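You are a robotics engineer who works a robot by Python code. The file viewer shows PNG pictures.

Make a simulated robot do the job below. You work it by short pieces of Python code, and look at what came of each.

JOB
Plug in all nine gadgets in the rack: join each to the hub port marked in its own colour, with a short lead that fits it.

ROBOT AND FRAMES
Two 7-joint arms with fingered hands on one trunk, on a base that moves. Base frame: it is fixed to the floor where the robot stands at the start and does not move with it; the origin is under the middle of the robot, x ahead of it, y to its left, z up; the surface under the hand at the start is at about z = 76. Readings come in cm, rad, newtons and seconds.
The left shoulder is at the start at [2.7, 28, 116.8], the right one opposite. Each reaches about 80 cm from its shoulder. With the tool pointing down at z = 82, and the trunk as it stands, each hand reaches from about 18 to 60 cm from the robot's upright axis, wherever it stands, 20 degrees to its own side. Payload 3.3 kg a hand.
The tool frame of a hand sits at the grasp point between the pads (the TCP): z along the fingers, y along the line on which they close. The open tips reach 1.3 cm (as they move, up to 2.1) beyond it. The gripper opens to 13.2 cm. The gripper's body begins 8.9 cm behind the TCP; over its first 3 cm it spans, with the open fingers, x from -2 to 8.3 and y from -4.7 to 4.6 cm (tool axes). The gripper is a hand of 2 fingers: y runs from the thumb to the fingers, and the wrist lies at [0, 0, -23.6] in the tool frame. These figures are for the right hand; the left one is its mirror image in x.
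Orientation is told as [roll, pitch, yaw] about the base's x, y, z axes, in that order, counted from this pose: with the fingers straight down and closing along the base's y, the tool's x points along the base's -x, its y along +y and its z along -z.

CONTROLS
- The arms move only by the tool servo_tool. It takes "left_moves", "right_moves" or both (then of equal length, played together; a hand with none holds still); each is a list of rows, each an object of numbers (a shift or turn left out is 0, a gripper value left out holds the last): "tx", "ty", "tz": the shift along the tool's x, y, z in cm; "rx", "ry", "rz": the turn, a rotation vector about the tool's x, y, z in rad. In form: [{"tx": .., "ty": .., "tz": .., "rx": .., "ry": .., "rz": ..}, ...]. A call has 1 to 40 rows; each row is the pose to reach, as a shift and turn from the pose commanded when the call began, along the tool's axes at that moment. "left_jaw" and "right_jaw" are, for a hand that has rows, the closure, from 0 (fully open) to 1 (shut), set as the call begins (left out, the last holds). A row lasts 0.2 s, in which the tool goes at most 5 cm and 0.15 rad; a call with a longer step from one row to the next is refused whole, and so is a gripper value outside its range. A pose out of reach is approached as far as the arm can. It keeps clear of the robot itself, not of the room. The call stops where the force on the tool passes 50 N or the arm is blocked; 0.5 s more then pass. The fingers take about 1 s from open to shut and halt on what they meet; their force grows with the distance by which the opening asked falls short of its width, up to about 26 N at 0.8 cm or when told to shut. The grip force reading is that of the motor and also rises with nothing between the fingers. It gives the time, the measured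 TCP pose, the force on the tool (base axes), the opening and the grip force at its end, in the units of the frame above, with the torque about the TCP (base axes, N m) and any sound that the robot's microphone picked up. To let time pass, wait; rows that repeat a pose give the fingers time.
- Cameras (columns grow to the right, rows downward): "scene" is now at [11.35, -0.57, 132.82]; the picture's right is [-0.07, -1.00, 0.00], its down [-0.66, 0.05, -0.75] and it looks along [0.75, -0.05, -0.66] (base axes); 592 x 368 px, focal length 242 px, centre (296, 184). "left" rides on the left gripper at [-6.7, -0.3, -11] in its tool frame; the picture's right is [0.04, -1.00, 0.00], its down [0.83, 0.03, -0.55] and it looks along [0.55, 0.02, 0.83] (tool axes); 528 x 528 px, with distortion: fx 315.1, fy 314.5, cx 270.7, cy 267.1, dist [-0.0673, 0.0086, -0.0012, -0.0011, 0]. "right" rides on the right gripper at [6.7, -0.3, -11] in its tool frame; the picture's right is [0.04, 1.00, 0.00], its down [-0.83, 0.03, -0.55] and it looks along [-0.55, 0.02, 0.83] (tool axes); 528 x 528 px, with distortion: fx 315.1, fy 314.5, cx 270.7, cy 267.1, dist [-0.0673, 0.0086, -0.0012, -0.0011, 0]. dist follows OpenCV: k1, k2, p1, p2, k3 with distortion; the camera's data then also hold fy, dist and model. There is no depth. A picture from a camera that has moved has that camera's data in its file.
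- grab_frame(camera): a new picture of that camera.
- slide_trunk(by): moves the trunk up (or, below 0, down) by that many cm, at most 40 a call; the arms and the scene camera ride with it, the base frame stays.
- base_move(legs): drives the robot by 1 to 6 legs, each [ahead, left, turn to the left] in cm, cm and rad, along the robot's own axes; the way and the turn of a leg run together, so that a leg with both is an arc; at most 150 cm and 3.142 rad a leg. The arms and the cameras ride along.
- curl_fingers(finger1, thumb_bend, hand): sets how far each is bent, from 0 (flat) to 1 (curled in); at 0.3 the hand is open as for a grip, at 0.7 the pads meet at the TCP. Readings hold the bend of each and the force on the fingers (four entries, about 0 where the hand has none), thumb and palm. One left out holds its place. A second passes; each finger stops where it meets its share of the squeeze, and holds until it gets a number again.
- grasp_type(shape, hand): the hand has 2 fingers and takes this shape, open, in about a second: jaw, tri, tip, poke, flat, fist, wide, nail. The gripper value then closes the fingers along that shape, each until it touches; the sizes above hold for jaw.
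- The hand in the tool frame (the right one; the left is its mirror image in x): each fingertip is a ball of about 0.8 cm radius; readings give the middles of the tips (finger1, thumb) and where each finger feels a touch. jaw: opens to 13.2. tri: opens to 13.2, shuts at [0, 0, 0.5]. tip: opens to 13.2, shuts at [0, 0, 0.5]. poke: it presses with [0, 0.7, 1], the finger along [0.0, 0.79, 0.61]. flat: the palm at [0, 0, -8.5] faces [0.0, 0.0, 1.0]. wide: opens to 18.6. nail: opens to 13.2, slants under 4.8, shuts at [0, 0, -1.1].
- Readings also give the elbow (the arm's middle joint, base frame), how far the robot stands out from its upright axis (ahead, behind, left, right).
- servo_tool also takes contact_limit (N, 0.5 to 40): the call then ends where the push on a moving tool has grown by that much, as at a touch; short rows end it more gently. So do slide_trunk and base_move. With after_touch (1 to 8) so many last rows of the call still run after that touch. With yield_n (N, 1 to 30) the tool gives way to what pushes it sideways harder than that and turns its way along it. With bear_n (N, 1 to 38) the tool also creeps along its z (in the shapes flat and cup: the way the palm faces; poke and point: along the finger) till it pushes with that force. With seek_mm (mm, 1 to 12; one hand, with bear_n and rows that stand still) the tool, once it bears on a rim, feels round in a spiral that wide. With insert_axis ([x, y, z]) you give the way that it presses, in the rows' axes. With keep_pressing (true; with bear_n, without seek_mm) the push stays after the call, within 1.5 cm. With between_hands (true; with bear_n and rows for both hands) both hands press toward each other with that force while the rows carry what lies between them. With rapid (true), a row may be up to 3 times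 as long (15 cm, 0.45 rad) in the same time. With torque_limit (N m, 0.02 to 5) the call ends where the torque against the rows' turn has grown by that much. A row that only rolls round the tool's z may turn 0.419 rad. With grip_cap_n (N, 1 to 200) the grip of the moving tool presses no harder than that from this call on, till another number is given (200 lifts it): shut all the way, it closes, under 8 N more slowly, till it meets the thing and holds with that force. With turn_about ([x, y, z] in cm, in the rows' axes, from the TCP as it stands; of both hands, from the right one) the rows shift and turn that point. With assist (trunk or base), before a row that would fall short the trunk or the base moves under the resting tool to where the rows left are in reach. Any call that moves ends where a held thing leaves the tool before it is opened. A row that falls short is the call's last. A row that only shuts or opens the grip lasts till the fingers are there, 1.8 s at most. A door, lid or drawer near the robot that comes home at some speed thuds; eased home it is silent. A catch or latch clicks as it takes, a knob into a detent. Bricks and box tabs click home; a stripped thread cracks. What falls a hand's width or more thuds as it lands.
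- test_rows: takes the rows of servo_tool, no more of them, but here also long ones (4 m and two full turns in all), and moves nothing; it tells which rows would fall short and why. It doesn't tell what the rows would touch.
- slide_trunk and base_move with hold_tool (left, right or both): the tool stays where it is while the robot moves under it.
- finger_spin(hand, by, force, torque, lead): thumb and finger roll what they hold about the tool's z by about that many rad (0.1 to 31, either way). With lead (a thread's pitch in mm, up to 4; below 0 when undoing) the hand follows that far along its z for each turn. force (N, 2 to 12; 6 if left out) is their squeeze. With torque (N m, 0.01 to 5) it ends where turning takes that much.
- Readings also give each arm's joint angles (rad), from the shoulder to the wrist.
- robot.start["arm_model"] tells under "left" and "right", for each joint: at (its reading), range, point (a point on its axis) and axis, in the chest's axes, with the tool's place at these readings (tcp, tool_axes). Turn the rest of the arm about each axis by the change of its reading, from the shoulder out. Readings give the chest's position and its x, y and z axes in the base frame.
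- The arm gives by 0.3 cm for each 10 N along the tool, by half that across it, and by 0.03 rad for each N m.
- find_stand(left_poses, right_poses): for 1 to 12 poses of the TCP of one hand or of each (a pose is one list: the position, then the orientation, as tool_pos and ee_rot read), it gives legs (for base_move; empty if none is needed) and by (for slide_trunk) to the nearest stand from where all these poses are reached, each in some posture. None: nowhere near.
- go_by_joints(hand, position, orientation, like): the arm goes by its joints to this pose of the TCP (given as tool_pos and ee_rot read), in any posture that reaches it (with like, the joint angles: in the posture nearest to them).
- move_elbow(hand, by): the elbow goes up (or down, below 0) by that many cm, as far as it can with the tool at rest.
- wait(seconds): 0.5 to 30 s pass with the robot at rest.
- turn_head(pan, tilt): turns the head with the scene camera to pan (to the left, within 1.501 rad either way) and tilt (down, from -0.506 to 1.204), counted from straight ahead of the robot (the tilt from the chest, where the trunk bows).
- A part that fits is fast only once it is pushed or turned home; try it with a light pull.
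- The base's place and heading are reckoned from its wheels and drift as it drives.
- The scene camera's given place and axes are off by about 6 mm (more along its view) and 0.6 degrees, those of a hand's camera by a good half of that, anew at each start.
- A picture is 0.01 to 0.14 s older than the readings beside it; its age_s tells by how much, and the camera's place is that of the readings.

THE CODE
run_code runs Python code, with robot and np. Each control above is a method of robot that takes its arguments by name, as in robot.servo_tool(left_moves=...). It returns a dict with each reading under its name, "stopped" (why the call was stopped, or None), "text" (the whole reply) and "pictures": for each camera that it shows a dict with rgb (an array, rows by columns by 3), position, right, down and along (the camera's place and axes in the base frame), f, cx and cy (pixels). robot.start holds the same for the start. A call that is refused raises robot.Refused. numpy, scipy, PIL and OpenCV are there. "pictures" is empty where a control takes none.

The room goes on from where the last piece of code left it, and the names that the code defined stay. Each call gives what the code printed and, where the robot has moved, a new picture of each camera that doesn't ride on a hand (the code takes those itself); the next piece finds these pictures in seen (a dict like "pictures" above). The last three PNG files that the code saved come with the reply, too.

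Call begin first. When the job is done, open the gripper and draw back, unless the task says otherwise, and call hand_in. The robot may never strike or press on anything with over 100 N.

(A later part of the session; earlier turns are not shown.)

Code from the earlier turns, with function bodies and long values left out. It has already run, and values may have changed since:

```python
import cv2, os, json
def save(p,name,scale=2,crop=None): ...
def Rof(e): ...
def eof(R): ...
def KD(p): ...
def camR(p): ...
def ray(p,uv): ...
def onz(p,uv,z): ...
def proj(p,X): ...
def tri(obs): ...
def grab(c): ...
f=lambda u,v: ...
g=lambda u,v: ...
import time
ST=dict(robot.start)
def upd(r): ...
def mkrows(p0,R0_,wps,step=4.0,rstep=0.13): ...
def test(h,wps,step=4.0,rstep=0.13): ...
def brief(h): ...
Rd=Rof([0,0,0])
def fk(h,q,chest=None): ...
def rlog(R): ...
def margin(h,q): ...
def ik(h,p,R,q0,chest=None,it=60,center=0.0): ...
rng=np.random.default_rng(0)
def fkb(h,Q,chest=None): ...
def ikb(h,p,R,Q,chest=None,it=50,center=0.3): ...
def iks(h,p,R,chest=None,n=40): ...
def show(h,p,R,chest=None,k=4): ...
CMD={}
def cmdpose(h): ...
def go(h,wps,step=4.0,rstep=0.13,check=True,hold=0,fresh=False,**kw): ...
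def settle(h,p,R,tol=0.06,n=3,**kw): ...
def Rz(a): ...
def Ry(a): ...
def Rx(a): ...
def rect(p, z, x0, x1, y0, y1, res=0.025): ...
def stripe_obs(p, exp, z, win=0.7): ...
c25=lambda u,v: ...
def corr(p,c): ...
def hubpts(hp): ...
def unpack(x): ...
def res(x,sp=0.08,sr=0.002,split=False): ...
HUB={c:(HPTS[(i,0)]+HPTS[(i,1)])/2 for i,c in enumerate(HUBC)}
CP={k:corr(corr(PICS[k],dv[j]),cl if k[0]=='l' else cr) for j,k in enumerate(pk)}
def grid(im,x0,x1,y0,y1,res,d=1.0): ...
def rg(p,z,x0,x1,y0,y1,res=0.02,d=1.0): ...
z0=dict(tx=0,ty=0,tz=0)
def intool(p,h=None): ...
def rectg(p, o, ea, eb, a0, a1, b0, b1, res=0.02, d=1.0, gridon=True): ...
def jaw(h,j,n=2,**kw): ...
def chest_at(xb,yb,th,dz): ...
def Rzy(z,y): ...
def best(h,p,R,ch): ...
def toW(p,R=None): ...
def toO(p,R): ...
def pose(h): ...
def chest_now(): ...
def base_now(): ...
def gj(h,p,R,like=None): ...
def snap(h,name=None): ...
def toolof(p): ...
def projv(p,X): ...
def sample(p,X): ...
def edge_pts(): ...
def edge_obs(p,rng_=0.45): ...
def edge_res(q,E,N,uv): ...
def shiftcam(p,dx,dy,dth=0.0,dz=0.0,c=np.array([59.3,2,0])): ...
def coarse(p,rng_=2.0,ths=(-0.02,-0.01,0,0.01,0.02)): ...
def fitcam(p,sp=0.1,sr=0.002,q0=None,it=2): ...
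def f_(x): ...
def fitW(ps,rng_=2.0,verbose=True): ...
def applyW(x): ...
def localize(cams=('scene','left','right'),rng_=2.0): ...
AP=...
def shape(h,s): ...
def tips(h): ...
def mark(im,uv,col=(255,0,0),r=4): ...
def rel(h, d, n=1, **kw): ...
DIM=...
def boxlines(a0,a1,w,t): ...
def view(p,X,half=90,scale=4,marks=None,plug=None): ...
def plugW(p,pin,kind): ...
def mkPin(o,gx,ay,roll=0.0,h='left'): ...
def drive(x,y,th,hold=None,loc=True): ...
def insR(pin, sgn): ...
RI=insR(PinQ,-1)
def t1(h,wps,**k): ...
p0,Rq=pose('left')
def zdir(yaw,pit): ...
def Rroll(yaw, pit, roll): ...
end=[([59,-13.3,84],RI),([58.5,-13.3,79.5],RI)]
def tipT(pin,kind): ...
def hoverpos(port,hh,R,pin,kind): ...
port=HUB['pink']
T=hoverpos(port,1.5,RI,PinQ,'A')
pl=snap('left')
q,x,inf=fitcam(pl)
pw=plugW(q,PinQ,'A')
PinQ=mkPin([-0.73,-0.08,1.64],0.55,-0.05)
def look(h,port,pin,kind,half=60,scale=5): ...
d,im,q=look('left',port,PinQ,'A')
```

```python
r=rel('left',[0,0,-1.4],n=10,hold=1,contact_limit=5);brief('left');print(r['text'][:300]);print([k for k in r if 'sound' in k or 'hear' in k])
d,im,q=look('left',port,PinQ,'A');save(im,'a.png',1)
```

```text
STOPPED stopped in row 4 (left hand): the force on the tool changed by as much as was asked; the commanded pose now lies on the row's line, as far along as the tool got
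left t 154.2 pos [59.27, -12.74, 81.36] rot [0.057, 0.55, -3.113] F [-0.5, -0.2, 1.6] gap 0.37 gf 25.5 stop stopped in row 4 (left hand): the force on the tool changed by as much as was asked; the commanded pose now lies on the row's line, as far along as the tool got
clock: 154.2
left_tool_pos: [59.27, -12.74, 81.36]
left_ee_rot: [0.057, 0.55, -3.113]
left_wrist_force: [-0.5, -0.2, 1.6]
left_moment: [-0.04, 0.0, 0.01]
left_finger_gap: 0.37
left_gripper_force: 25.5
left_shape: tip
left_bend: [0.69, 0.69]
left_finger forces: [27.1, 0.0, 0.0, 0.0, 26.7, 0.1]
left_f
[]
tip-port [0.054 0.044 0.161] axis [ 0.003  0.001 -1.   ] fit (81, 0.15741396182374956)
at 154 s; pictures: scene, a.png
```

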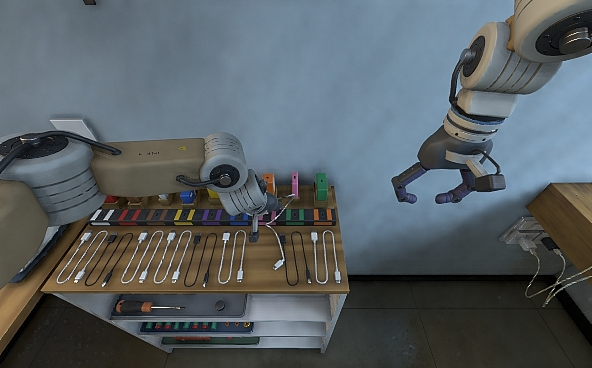

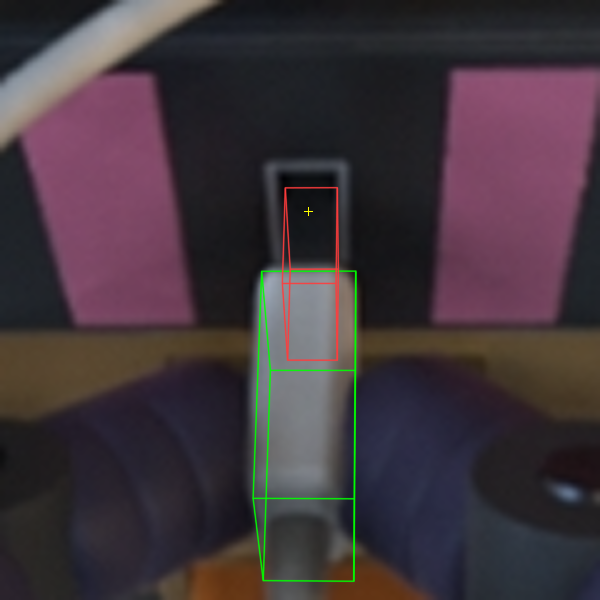

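```python
def extra(r):
    keys=('clock','left_','right_','trunk','robot x','stands','chest','head pan','left joints','right joints')
    return [l for l in r['text'].split('\n') if not l.startswith(keys)]
def seek(h,mm=3,n=12):
    ax=pose(h)[1].T@np.array([0,0,-1.])
    r=upd(robot.servo_tool(**{h+'_moves':[z0]*5},bear_n=n,seek_mm=mm,insert_axis=[float(a) for a in ax]));CMD.pop(h,None)
    brief(h);print(extra(r),r.get(h+'_mean force'),r.get(h+'_moment'));return r
r=seek('left',3,12)
d,im,q=look('left',port,PinQ,'A');save(im,'a.png',1)
```

```text
left t 171.2 pos [59.1, -12.66, 80.93] rot [0.065, 0.548, -3.111] F [-2.4, -2.9, 6.4] gap 0.36 gf 25.8 stop None
['the left tool went since the first touch: [-0.08, 0.09, -0.45]'] [-0.07, -0.09, 5.16] [-0.06, 0.03, -0.03]
tip-port [-0.068  0.125 -0.321] axis [-0.001 -0.004 -1.   ] fit (70, 0.14982287374554976)
at 171 s; pictures: scene, a.png
```

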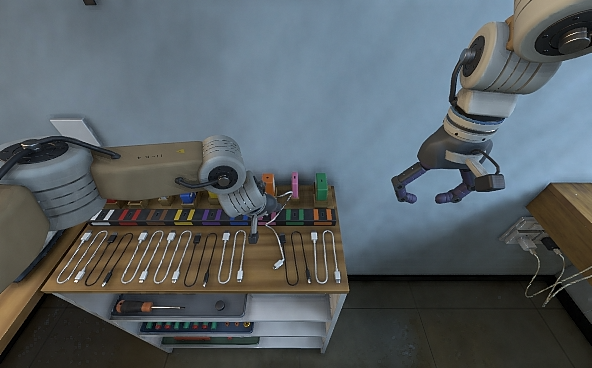

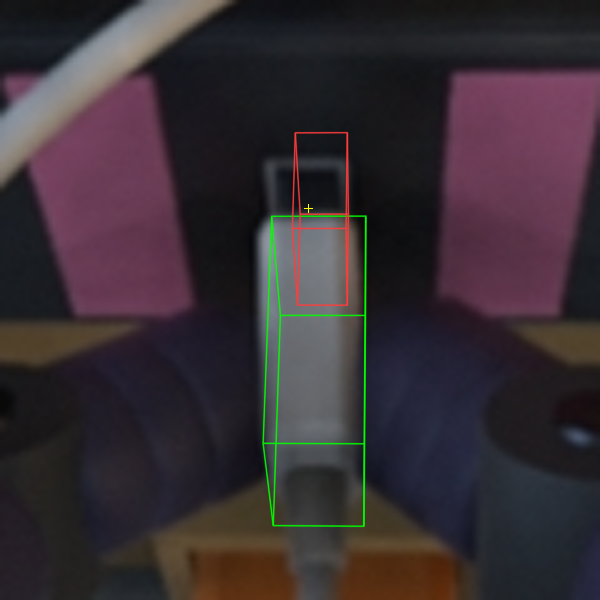

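```python
def step(h,d,n=3,**kw):
    R=pose(h)[1];t=R.T@np.array(d,float);row=dict(tx=float(t[0]),ty=float(t[1]),tz=float(t[2]))
    r=upd(robot.servo_tool(**{h+'_moves':[row]*n},**kw));CMD.pop(h,None)
    print('step',np.array(d),'pos',pose(h)[0],'F',r.get(h+'_mean force'),'M',r[h+'_moment'],extra(r),r['stopped'] or '');return r
step('left',[0,0,0],4)
step('left',[0,-0.1,0],4)
for i in range(3): step('left',[0,0,-0.15],4)
d,im,q=look('left',port,PinQ,'A');save(im,'a.png',1)
```

```text
step [0 0 0] pos [ 59.123 -13.085  80.93 ] F [-1.89, -2.8, 5.67] M [-0.09, 0.06, -0.02] [] 
step [ 0.  -0.1  0. ] pos [ 59.113 -13.085  80.93 ] F [-1.7, -2.1, 5.46] M [-0.08, 0.0, -0.01] [] 
step [ 0.    0.   -0.15] pos [ 59.113 -13.095  80.92 ] F [-2.01, -2.18, 7.35] M [-0.04, 0.04, -0.05] [] 
step [ 0.    0.   -0.15] pos [ 59.123 -13.105  80.9  ] F [-1.82, -2.17, 9.46] M [-0.05, 0.05, -0.03] [] 
step [ 0.    0.   -0.15] pos [ 59.212 -13.035  80.81 ] F [-2.24, -2.71, 13.73] M [-0.06, 0.03, -0.07] [] 
tip-port [-0.028  0.12  -0.395] axis [ 0.002 -0.005 -1.   ] fit (69, 0.14598296045968534)
at 176 s; pictures: scene, a.png
```

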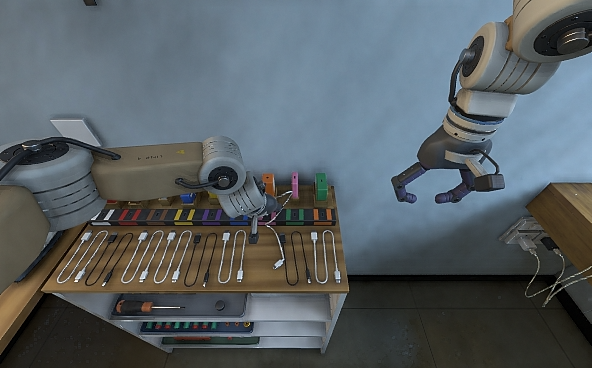

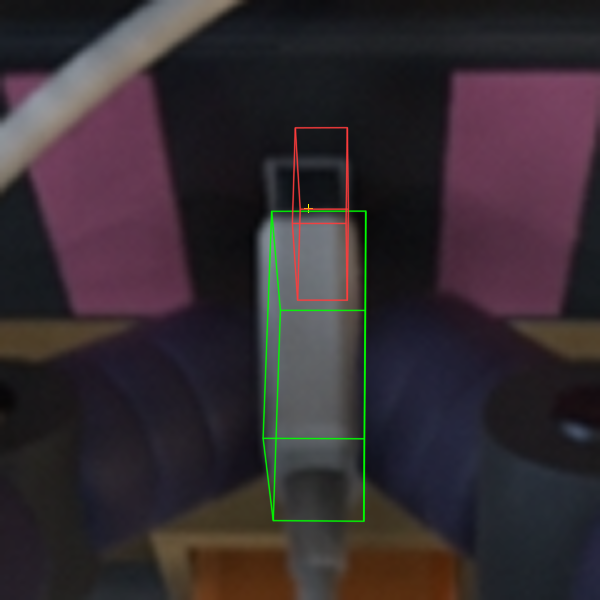

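```python
step('left',[0,0,0.35],4)
step('left',[-0.1,-0.2,0],4)
step('left',[-0.1,-0.1,0],4)
d,im,q=look('left',port,PinQ,'A');save(im,'a.png',1)
```

```text
step [0.   0.   0.35] pos [ 59.212 -13.045  80.85 ] F [-1.78, -2.49, 6.72] M [-0.07, -0.01, -0.02] [] 
step [-0.1 -0.2  0. ] pos [ 59.053 -13.115  80.81 ] F [-0.85, -0.2, 5.09] M [-0.02, 0.06, 0.0] [] 
step [-0.1 -0.1  0. ] pos [ 59.023 -13.265  80.81 ] F [0.01, 1.04, 5.61] M [0.02, -0.02, -0.01] [] 
tip-port [-0.202  0.018 -0.346] axis [ 0.001  0.001 -1.   ] fit (72, 0.1460315894991988)
at 178 s; pictures: scene, a.png
```

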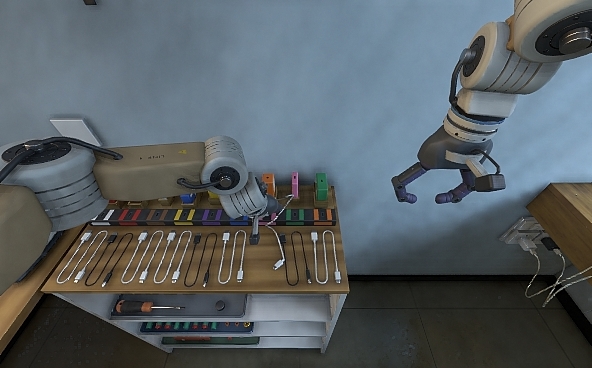

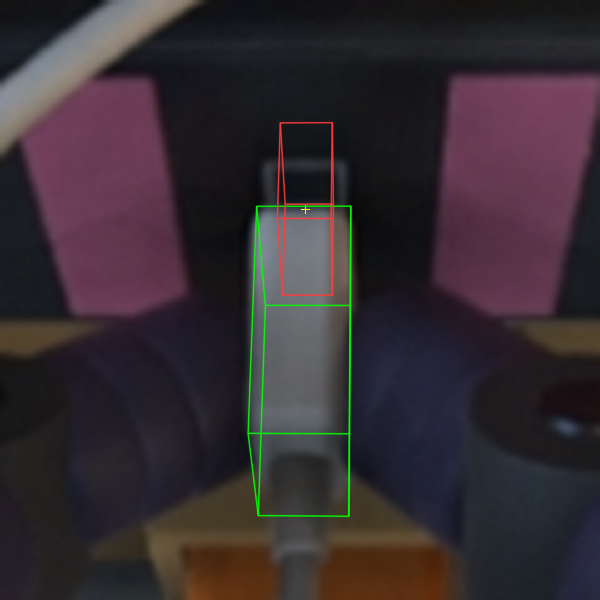

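```python
for i in range(6):
    r=step('left',[0,0.02 if i==0 else 0,-0.2],4)
    if r['left_mean force'][2]>19: break
d,im,q=look('left',port,PinQ,'A');save(im,'a.png',1)
```

```text
step [ 0.    0.02 -0.2 ] pos [ 59.073 -13.265  80.77 ] F [-0.17, 0.77, 9.37] M [0.01, -0.03, 0.0] [] 
step [ 0.   0.  -0.2] pos [ 59.163 -13.215  80.73 ] F [-0.23, 1.75, 14.78] M [0.05, -0.04, -0.01] [] 
step [ 0.   0.  -0.2] pos [ 59.073 -13.205  80.43 ] F [-0.53, 1.54, 11.13] M [0.04, -0.01, -0.01] ['heard: snap'] 
step [ 0.   0.  -0.2] pos [ 59.083 -13.195  80.39 ] F [-0.51, 2.39, 14.96] M [0.02, 0.02, -0.02] [] 
step [ 0.   0.  -0.2] pos [ 59.113 -13.135  80.43 ] F [-1.24, 2.31, 17.46] M [0.01, -0.1, 0.02] [] 
step [ 0.   0.  -0.2] pos [ 59.123 -13.115  80.39 ] F [-1.63, 1.91, 21.35] M [0.01, -0.02, -0.05] [] 
tip-port [-0.102 -0.017 -0.911] axis [ 0.008 -0.001 -1.   ] fit (63, 0.16276509095332853)
at 184 s; pictures: scene, a.png
```

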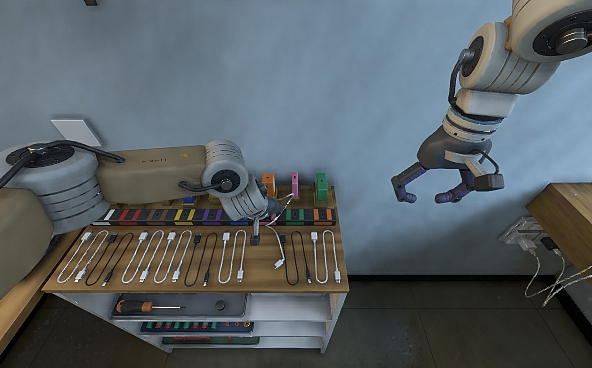

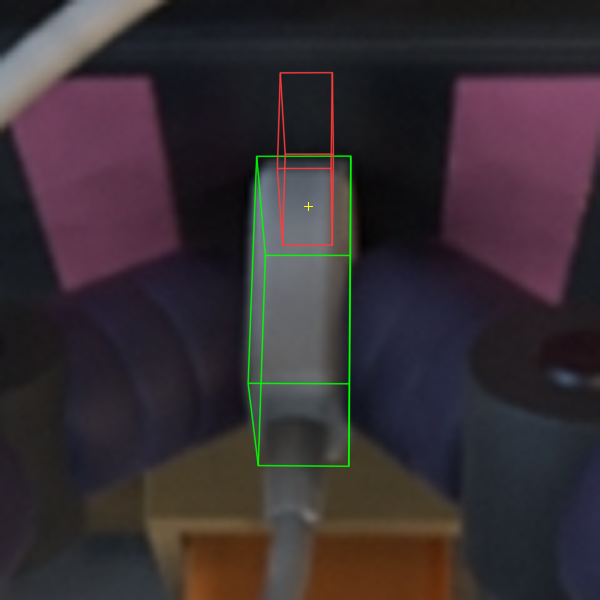

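```python
step('left',[0,0,0.7],4)
for i in range(4):
    r=step('left',[0,0,0.15],4)
    if r['left_mean force'][2]<-1.5: break
jaw('left',0.78,n=3);brief('left')
pL,RLm=pose('left')
go('left',[(pL-RLm[:,2]*5,RLm),(pL-RLm[:,2]*9+[0,0,5],RLm)],step=1.5,hold=2,fresh=True);brief('left')
pl=snap('left');save(pl,'a.png',1.5);save(view(snap('scene'),port,70,6),'b.png',1)
```

```text
step [0.  0.  0.7] pos [ 59.093 -13.225  80.3  ] F [-0.32, 1.27, 7.52] M [-0.03, -0.06, 0.02] [] 
step [0.   0.   0.15] pos [ 59.103 -13.205  80.32 ] F [-0.84, -0.79, 3.58] M [-0.01, -0.01, 0.02] [] 
step [0.   0.   0.15] pos [ 59.073 -13.225  80.33 ] F [1.3, 0.91, 2.11] M [0.02, -0.03, -0.02] [] 
step [0.   0.   0.15] pos [ 59.023 -13.185  80.57 ] F [2.9, 0.73, 0.12] M [0.02, -0.03, -0.02] [] 
step [0.   0.   0.15] pos [ 59.033 -13.165  80.59 ] F [2.11, 0.07, 0.0] M [-0.01, -0.02, 0.02] [] 
left t 190.0 pos [58.94, -12.88, 80.66] rot [0.056, 0.547, -3.115] F [0.5, -1.0, -0.1] gap 3.07 gf 0.1 stop None
left t 192.6 pos [54.17, -12.42, 93.25] rot [0.056, 0.547, -3.113] F [-0.1, -0.6, -0.2] gap 3.07 gf 0.1 stop None
at 193 s; pictures: scene, a.png, b.png
```

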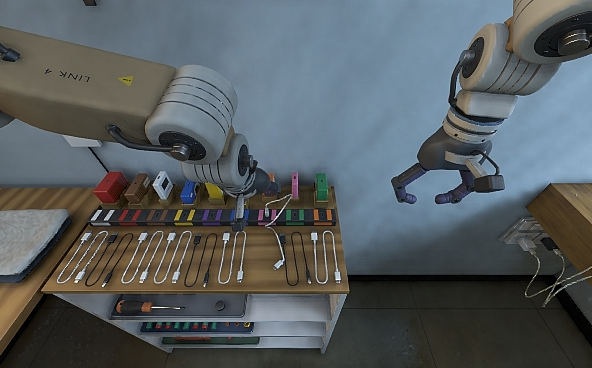

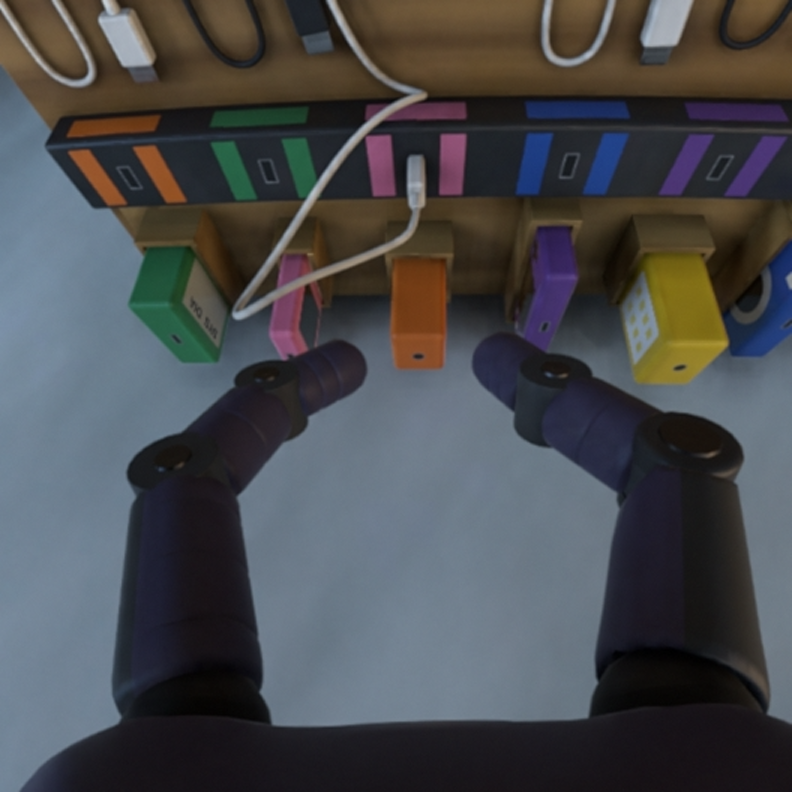

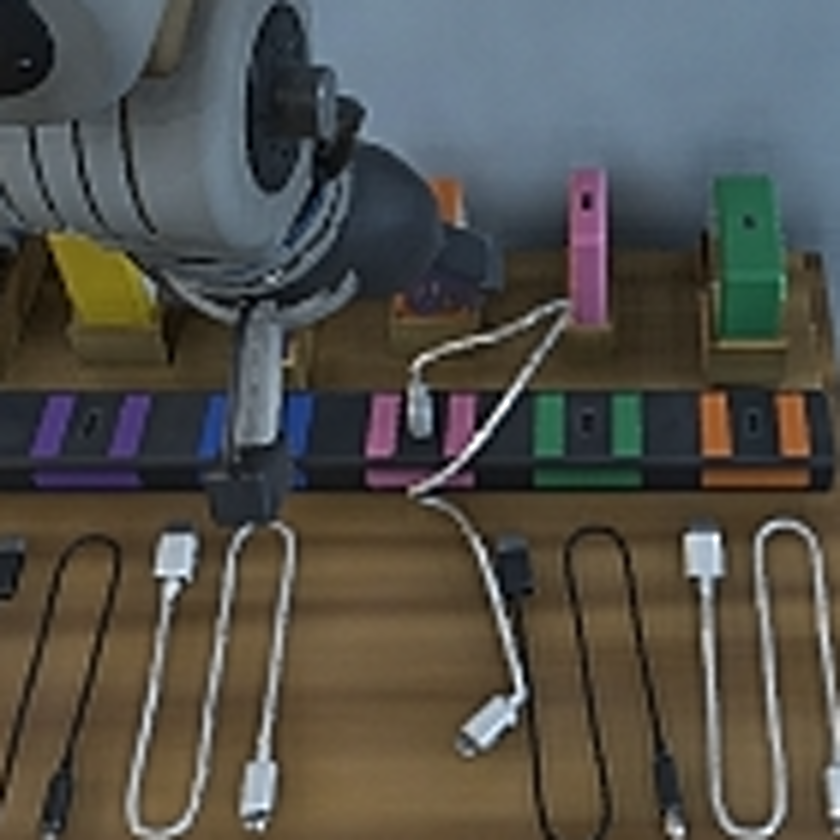

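```python
ps=snap('scene');print(onz(ps,(279,264),76.3))
def Rdown(psi): return Rz(psi)@Rd
shape('left','nail');jaw('left',0.8)
w=[([50,-13,93],Rdown(3.0)),([46,-15.5,85],Rdown(2.36))]
print(t1('left',w))
go('left',w,hold=2,fresh=True);brief('left');print(ST['left_joint angles'])
pa=snap('left');q,x,inf=fitcam(pa);print(x,inf);pa=q or pa
save(pa,'a.png',1.5);save(rg(pa,76.4,42,52,-22,-10,0.0125),'b.png',1)
```

```text
[ 45.82  -17.246  76.3  ]
every row is in reach
left t 198.6 pos [46.21, -15.11, 84.95] rot [0.004, -0.001, 2.36] F [0.8, 0.1, -0.1] gap 2.6 gf 0.0 stop None
[1.869, -0.051, -2.063, 1.496, -1.082, 0.302, 0.771]
[-0.025  0.077  0.056 -0.    -0.     0.003] (63, 0.10190203028733034)
at 199 s; pictures: scene, a.png, b.png
```

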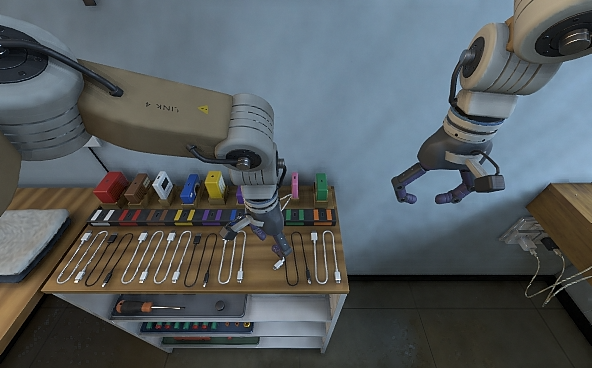

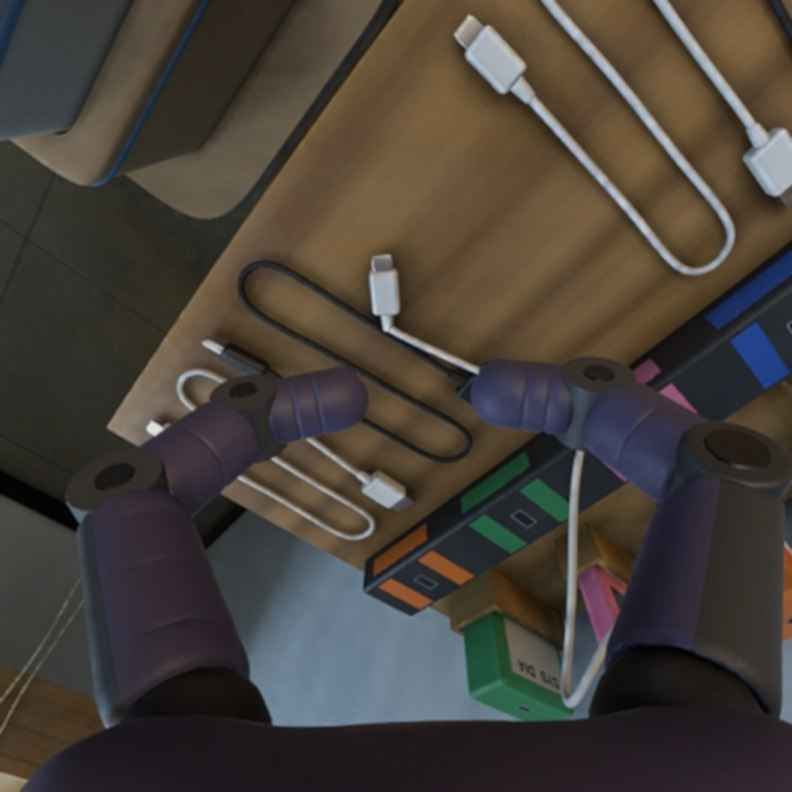

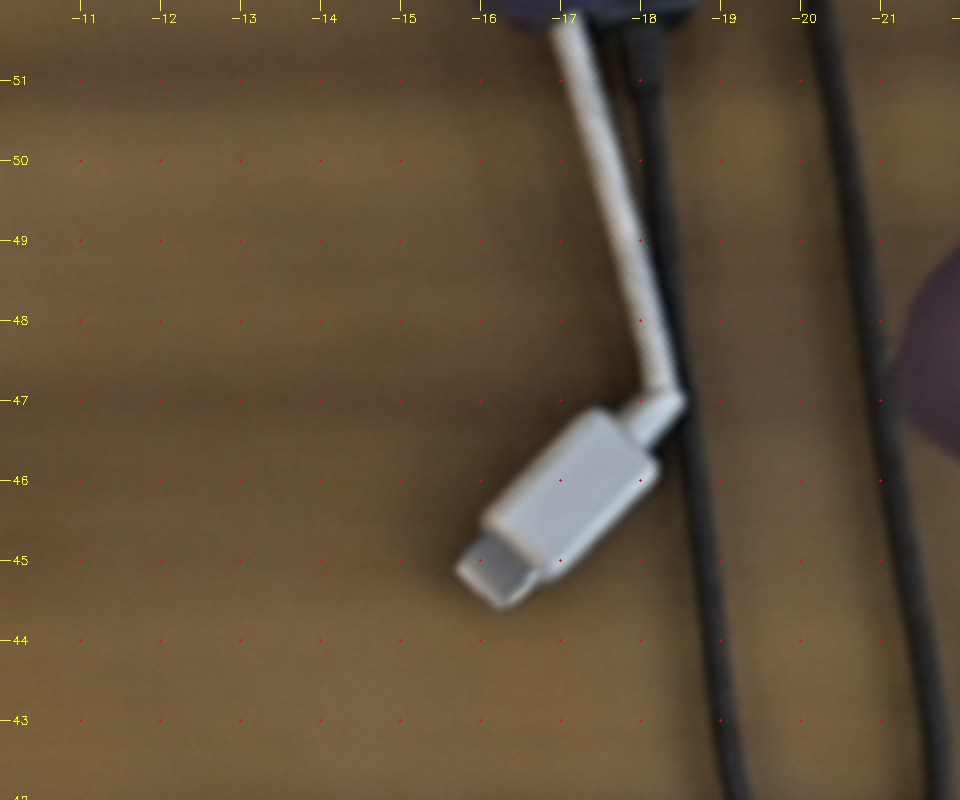

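```python
T=np.array([45.55,-16.85,79.5]);go('left',(T,Rdown(2.36)),hold=2);brief('left')
pb=snap('left');q,x,inf=fitcam(pb);print(x,inf);pb=q or pb
def plugflat(x,y,yaw,kind,z=75.95):
    return np.array([x,y,z+DIM[kind]['T']/2]),Rz(yaw),kind
pw=plugflat(45.1,-16.42,2.36,'C')
save(np.hstack([view(pa,pw[0],45,8,None,pw),view(pb,pw[0],60,6,None,pw)]),'a.png',1)
save(np.hstack([rg(pb,76.55,43,49,-20,-14,0.01),rg(CP['r3'],76.55,40,46,-19,-13,0.01)]),'b.png',1)
```

```text
left t 199.5 pos [45.58, -16.52, 79.57] rot [0.001, 0.0, 2.36] F [1.1, 0.0, -0.1] gap 2.6 gf 0.0 stop None
[-0.183 -0.069  0.059  0.001 -0.001  0.001] (48, 0.07983683390759737)
at 200 s; pictures: scene, a.png, b.png
```

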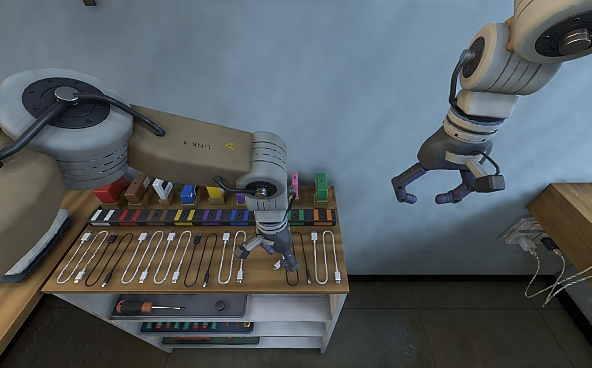

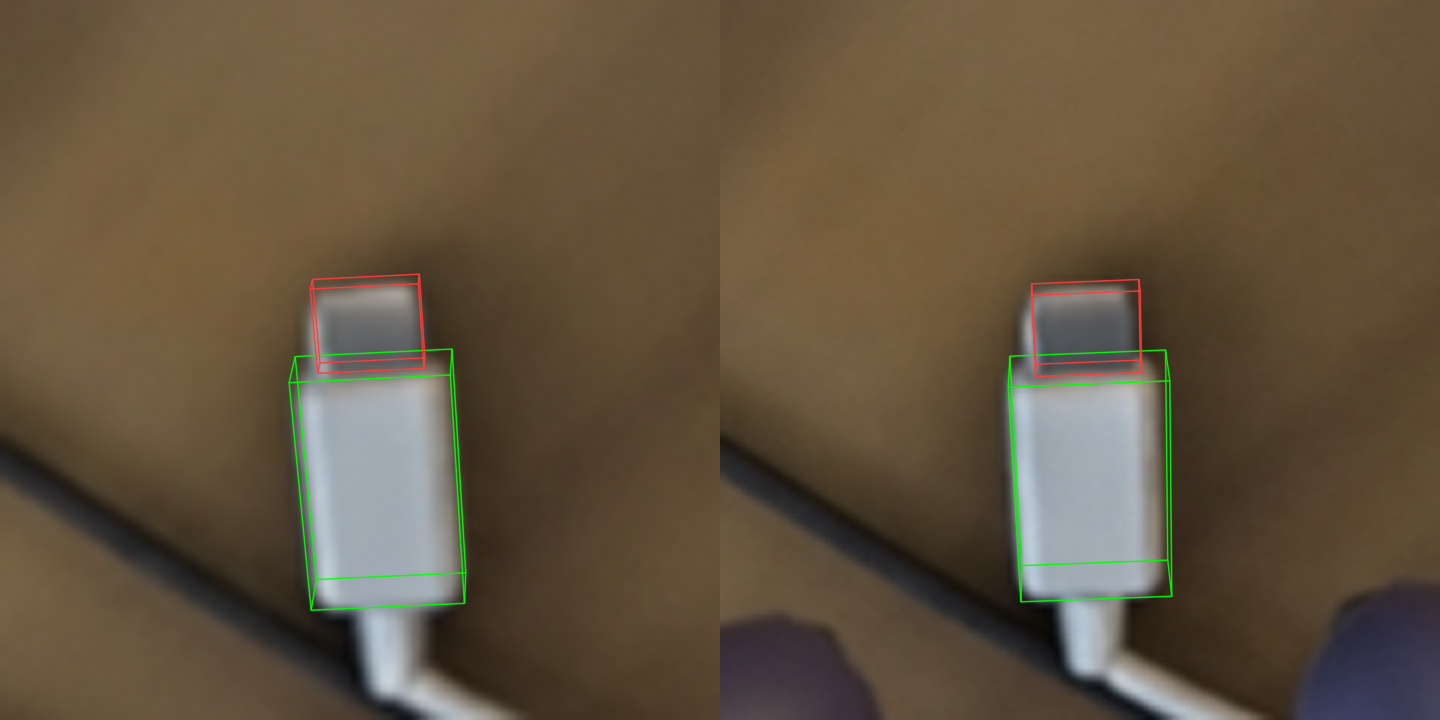

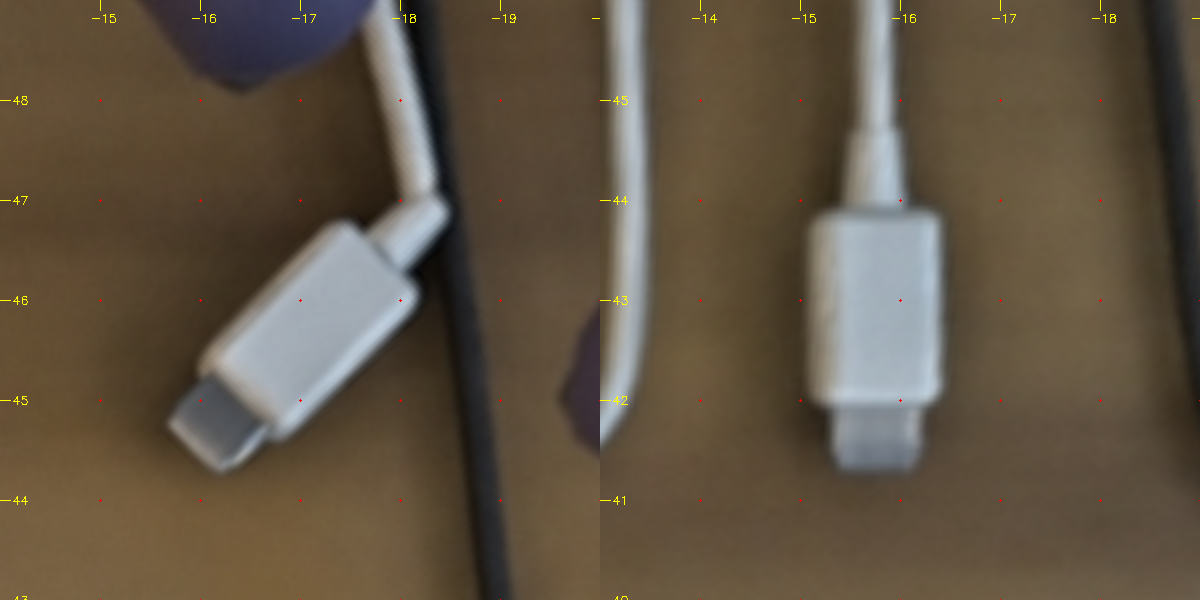

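```python
DIM['C'].update(W=1.22,L=1.95,T=0.64,l=0.68,w=0.83)
def pick(h,q,target,gapjaw,lift=4.0):
    # q: visually fitted picture from the present hover pose; target: xy of the grip
    tv,Rv=toolof(q); jaw(h,gapjaw)
    mid=tips(h).mean(0); off=Rv@np.array([0,mid[1],0])
    d=np.array([target[0],target[1],76.45])-off-tv
    rel(h,d,n=max(2,int(np.linalg.norm(d)/0.8)+1),hold=1,contact_limit=4)
    for i in range(4):
        r=upd(robot.servo_tool(**{h+'_moves':[z0]*8},bear_n=3))
        if r[h+'_mean force'][2]>2.0: break
    zc=pose(h)[0][2];p1=snap(h)
    r=upd(robot.servo_tool(**{h+'_moves':[z0]*5},bear_n=3,grip_cap_n=5,**{h+'_jaw':1.0}))
    print('touch z %.2f'%zc,'gap',r[h+'_finger_gap'],r.get(h+'_touch'),extra(r))
    r=rel(h,[0,0,lift],n=int(np.ceil(lift/0.8)),hold=2)
    print('lifted gap',r[h+'_finger_gap'],'tips',tips(h).tolist(),r.get(h+'_touch'),r[h+'_finger forces'],extra(r))
    return p1,snap(h)
av=np.array([np.cos(2.36),np.sin(2.36)])
p1,p2=pick('left',pb,np.array([45.1,-16.43])-0.45*av,0.83)
PinP=(np.array([-0.45,-0.05,-0.6]),np.array([[-1,0,0],[0,1,0],[0,0,-1.]]))
save(np.hstack([view(p,toolof(p)[0],70,5,None,plugW(p,PinP,'C')) for p in(p1,p2)]),'a.png',1)
```

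```text
touch z 75.78 gap 0.93 [[0.08, 0.56, -0.98], [-0.01, -0.92, -0.99]] []
lifted gap 0.79 tips [[-0.01, 1.16, -1.08], [-0.05, -1.41, -1.24]] [[0.16, 0.49, -0.98], [0.09, -0.73, -1.21]] [2.2, 0.1, 0.0, 0.1, 2.4, 0.1] []
at 209 s; pictures: scene, a.png
```

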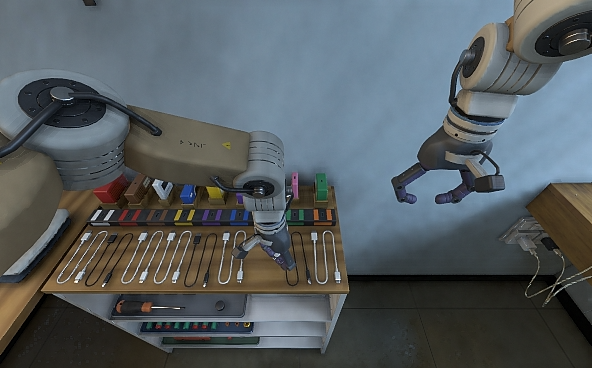

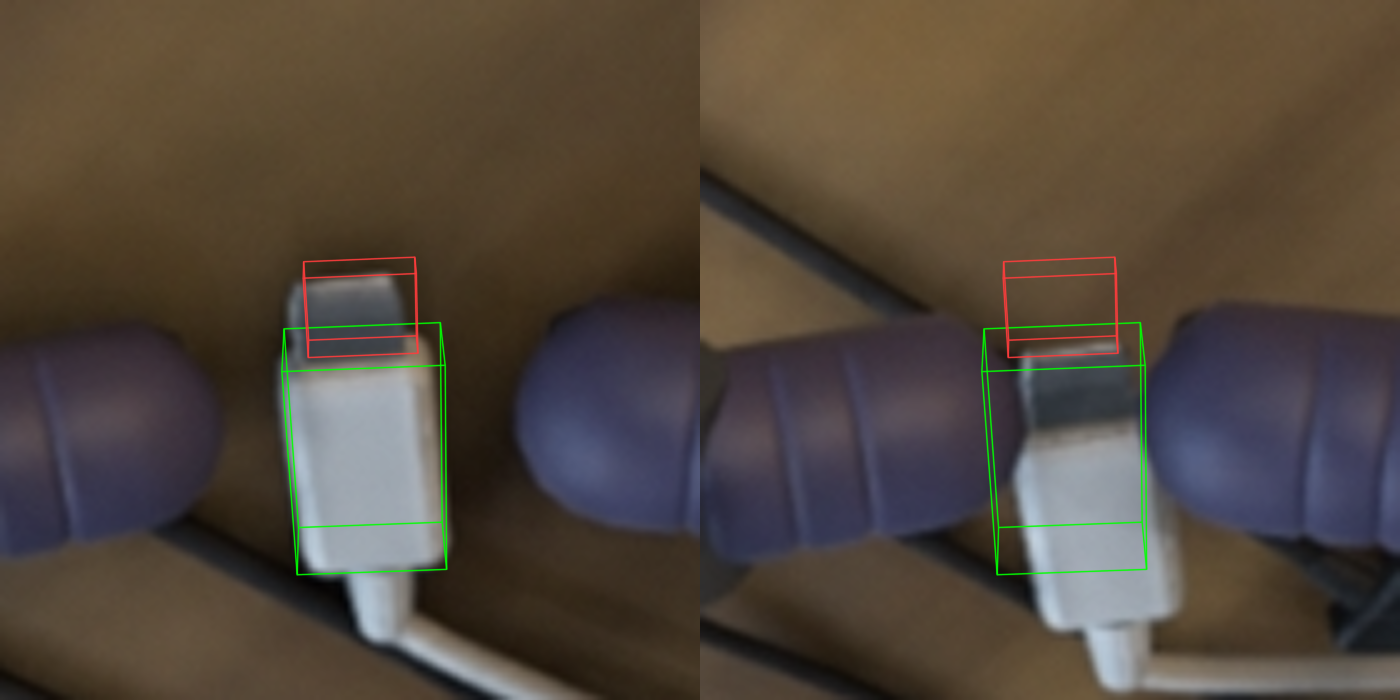

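```python
rel('left',[0,0,-3.6],n=5,hold=1,contact_limit=2.5);brief('left')
jaw('left',0.82,n=3)
rel('left',[0,0,3],n=3,hold=2);brief('left')
def vis(h,**k):
    p=snap(h);q,x,inf=fitcam(p,**k)
    if q is None: print('no hub fit',inf)
    return q or p
pb=vis('left')
save(rg(pb,76.55,43,49,-20,-14,0.01),'b.png',1)
```

```text
left t 210.8 pos [45.63, -16.24, 76.01] rot [0.003, -0.002, 2.36] F [-0.5, -0.5, 0.1] gap 0.79 gf 3.1 stop None
left t 213.8 pos [45.56, -16.23, 78.98] rot [0.003, 0.0, 2.36] F [-0.2, 0.1, -0.3] gap 2.09 gf 0.1 stop None
at 214 s; pictures: scene, b.png
```

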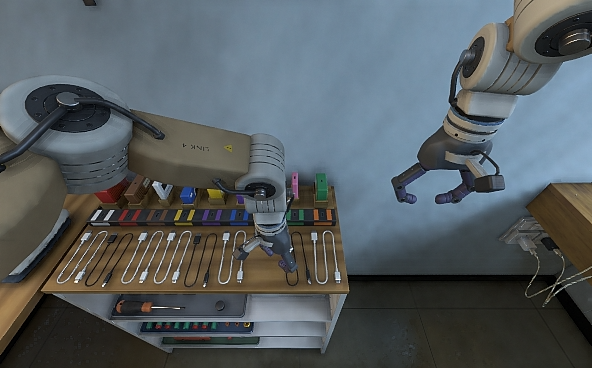

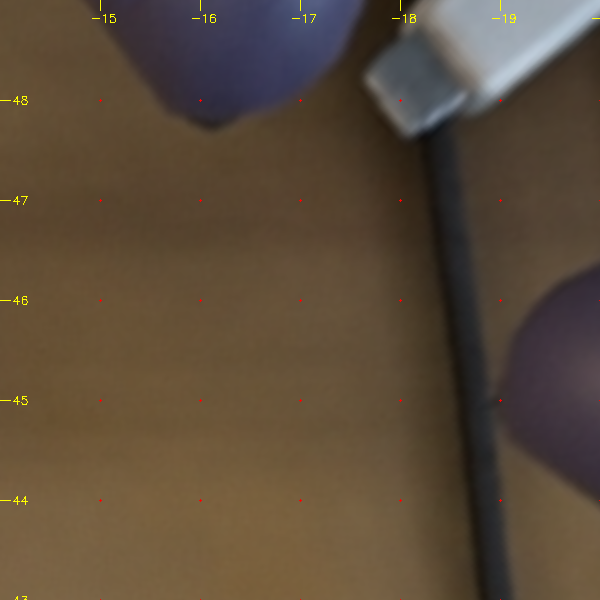

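```python
go('left',([46.5,-16.5,82],Rdown(2.2)),hold=2,fresh=True);pa=vis('left')
go('left',([48.6,-18.6,81],Rdown(2.2)),hold=2);pb=vis('left')
save(np.hstack([view(pa,[49,-19,76.5],110,3.3),view(pb,[49,-19,76.5],110,3.3)]),'a.png',1)
save(np.hstack([rg(pa,76.8,46,53,-23,-16,0.01),rg(pb,76.8,46,53,-23,-16,0.01)]),'b.png',1)
```

```text
at 217 s; pictures: scene, a.png, b.png
```

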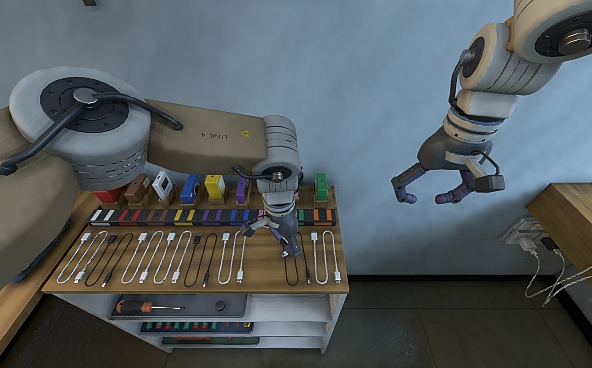

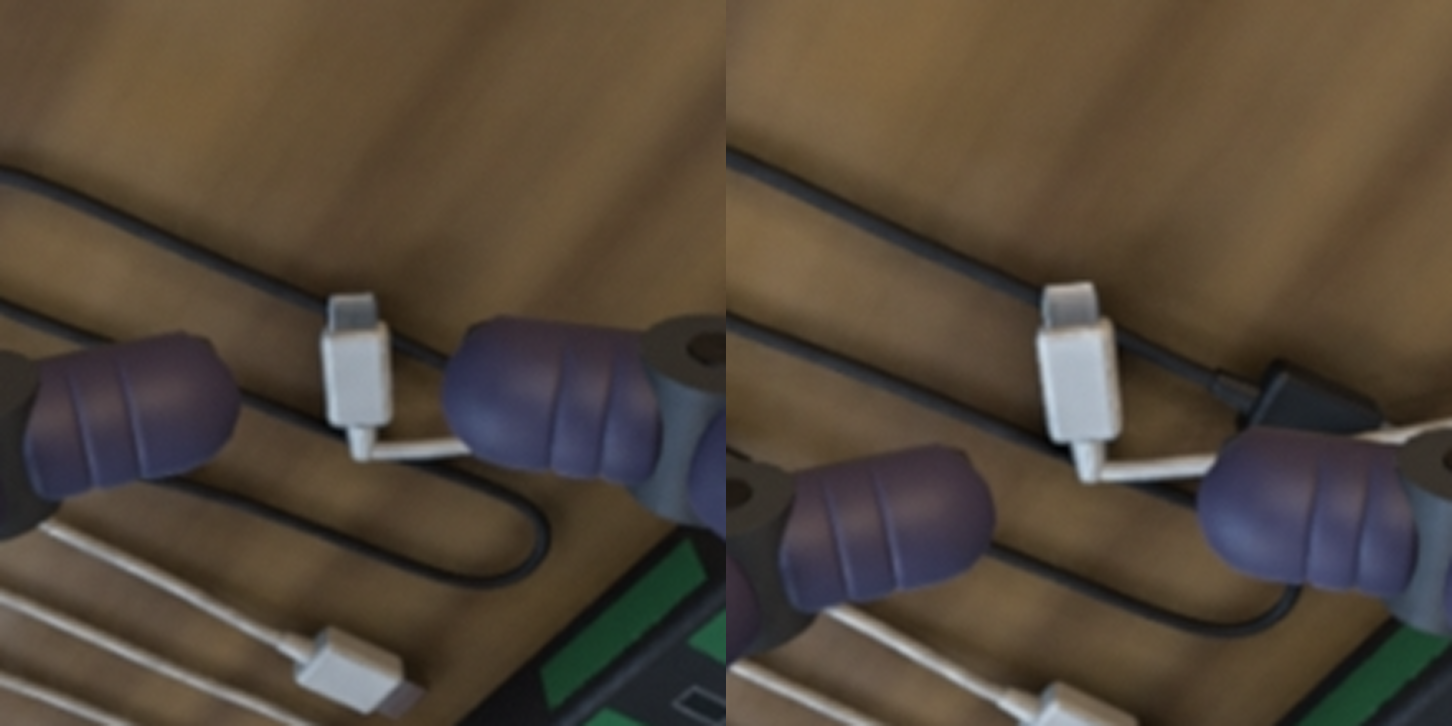

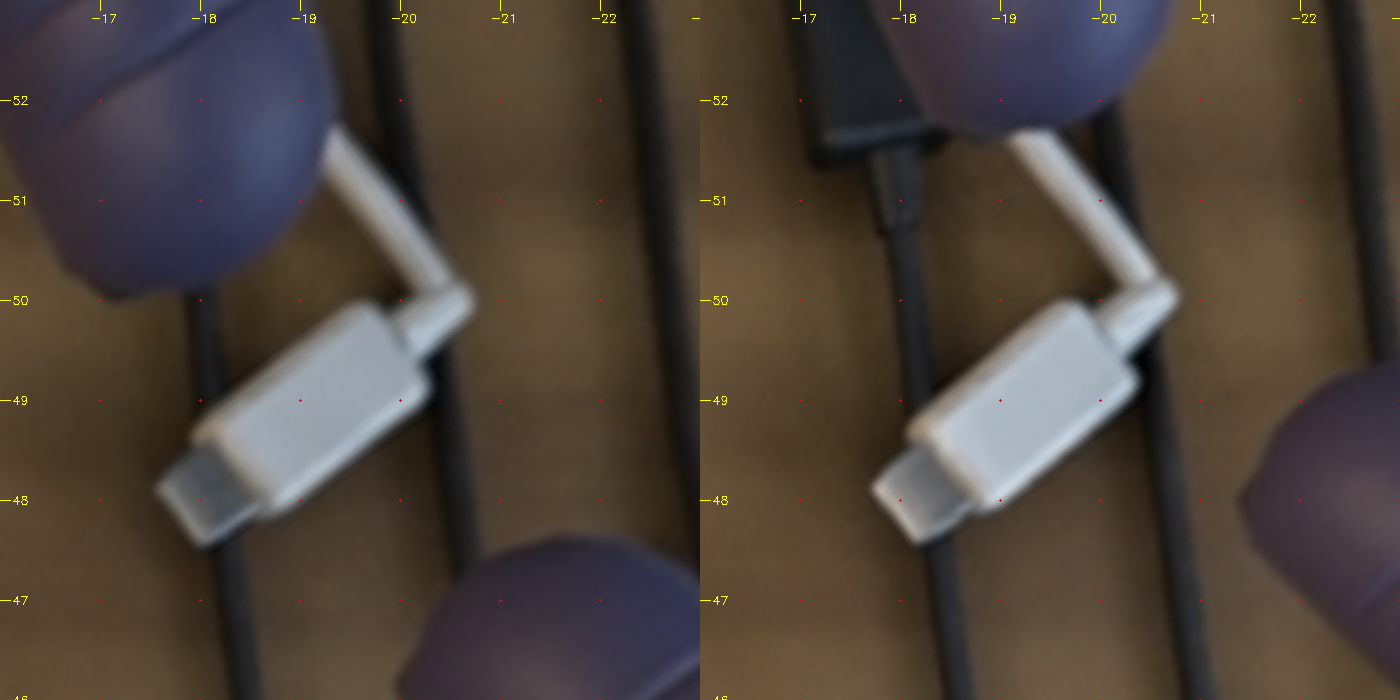

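```python
from scipy.optimize import minimize
def likeness(rgb,kind):
    im=cv2.GaussianBlur(rgb.astype(np.float32),(0,0),0.5)+3
    R_,G_,B_=im[...,0],im[...,1],im[...,2];lum=im.mean(2)
    sg=lambda x:1/(1+np.exp(-np.clip(x,-30,30)))
    notwood=sg((B_/R_-0.78)/0.05)
    purple=sg(((B_+R_)/2/G_-1.13)/0.03)
    if kind in('A','C'): L=notwood*sg((lum-58)/6)
    else: L=notwood*(1-0.7*sg((lum-120)/10))
    return (2*L-1)*(1-purple)
def parts(kind):
    d=DIM[kind];r=0.07 if kind!='B' else 0.2
    def box(a0,a1,w,t,r):
        return np.array([[a,sw*ww/2,st*tt/2] for (a,ww,tt) in[(a0,w-r,t-r),(a0+r,w,t-2*r),(a0+r,w-2*r,t),(a1-r,w,t-2*r),(a1-r,w-2*r,t),(a1,w-r,t-r)] for sw in(-1,1) for st in(-1,1)])
    return [box(-d['L'],0,d['W'],d['T'],r),box(0,d['l'],d['w'],d['t'],0.05),box(-d['L']-0.75,-d['L'],0.45,0.45,0.08)]
def fitplug(p,o,Rp,kind,dofs='awy',rng_=0.5,sig=None,L=None):
    # dofs: a,w,t shifts ; y (about t), p (about w), r (about a)
    u=projv(p,o-Rp[:,0]*0.7);hw=70;x0=int(np.clip(u[0]-hw,0,528-2*hw));y0=int(np.clip(u[1]-hw,0,528-2*hw));sc=3
    L=likeness(p['rgb'],kind) if L is None else L
    Lc=cv2.resize(L[y0:y0+2*hw,x0:x0+2*hw],None,fx=sc,fy=sc,interpolation=cv2.INTER_LINEAR);ps=parts(kind)
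    def mk(x):
        v=dict(zip(dofs,x));g_=lambda k:v.get(k,0.0)
        Rn=Rp@Rz(g_('y')/3)@Ry(g_('p')/3)@Rx(g_('r')/3);c=np.array([-0.7,0,0])
        return o+Rp@(c+np.array([g_('a'),g_('w'),g_('t')]))-Rn@c,Rn
    def score(x):
        on,Rn=mk(x);m=np.zeros(Lc.shape,np.uint8)
        for P_ in ps:
            uv=((projv(p,on+P_@Rn.T)-[x0,y0]+.5)*sc-.5)
            cv2.fillConvexPoly(m,cv2.convexHull(np.round(uv*16).astype(np.int32)),255,cv2.LINE_8,4)
        return -float(Lc[m>0].sum())/1000
    n=len(dofs);bestx=np.zeros(n);bs=score(bestx)
    for i in range(150):
        x=rng.uniform(-rng_,rng_,n);s=score(x)
        if s<bs: bs,bestx=s,x
    for stp in(0.15,0.06):
        so=minimize(score,bestx,method='Nelder-Mead',options=dict(initial_simplex=np.vstack([bestx,bestx+stp*np.eye(n)]),xatol=0.004,fatol=0.002));bestx=so.x
    on,Rn=mk(bestx);return on,Rn,kind
def yawof(Rp): return float(np.arctan2(Rp[1,0],Rp[0,0]))
t=time.time();ims=[]
for p in(pa,pb):
    pw=fitplug(p,*plugflat(48.2,-18.45,2.265,'C',76.15));print(pw[0],yawof(pw[1]));ims.append(view(p,pw[0],50,5,None,pw))
for k,i,kind in[('r1',8,'Ab'),('r1',9,'A')]:
    x,y,a=AP[i];pw_=fitplug(CP[k],*plugflat(x+1.05,y,a,kind));print(pw_[0],yawof(pw_[1]));ims.append(view(CP[k],pw_[0],25,10,None,pw_))
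print(time.time()-t)
save(np.vstack([np.hstack(ims[:2]),np.hstack(ims[2:])]),'a.png',1)
```

```text
[ 48.39  -18.534  76.47 ] 2.244193486844075
[ 48.369 -18.635  76.47 ] 2.281018490609479
[ 53.799 -17.723  76.34 ] 0.14828918040802225
[ 54.599 -26.303  76.34 ] 0.010526020647960621
1.5195345878601074
at 217 s; pictures: a.png
```

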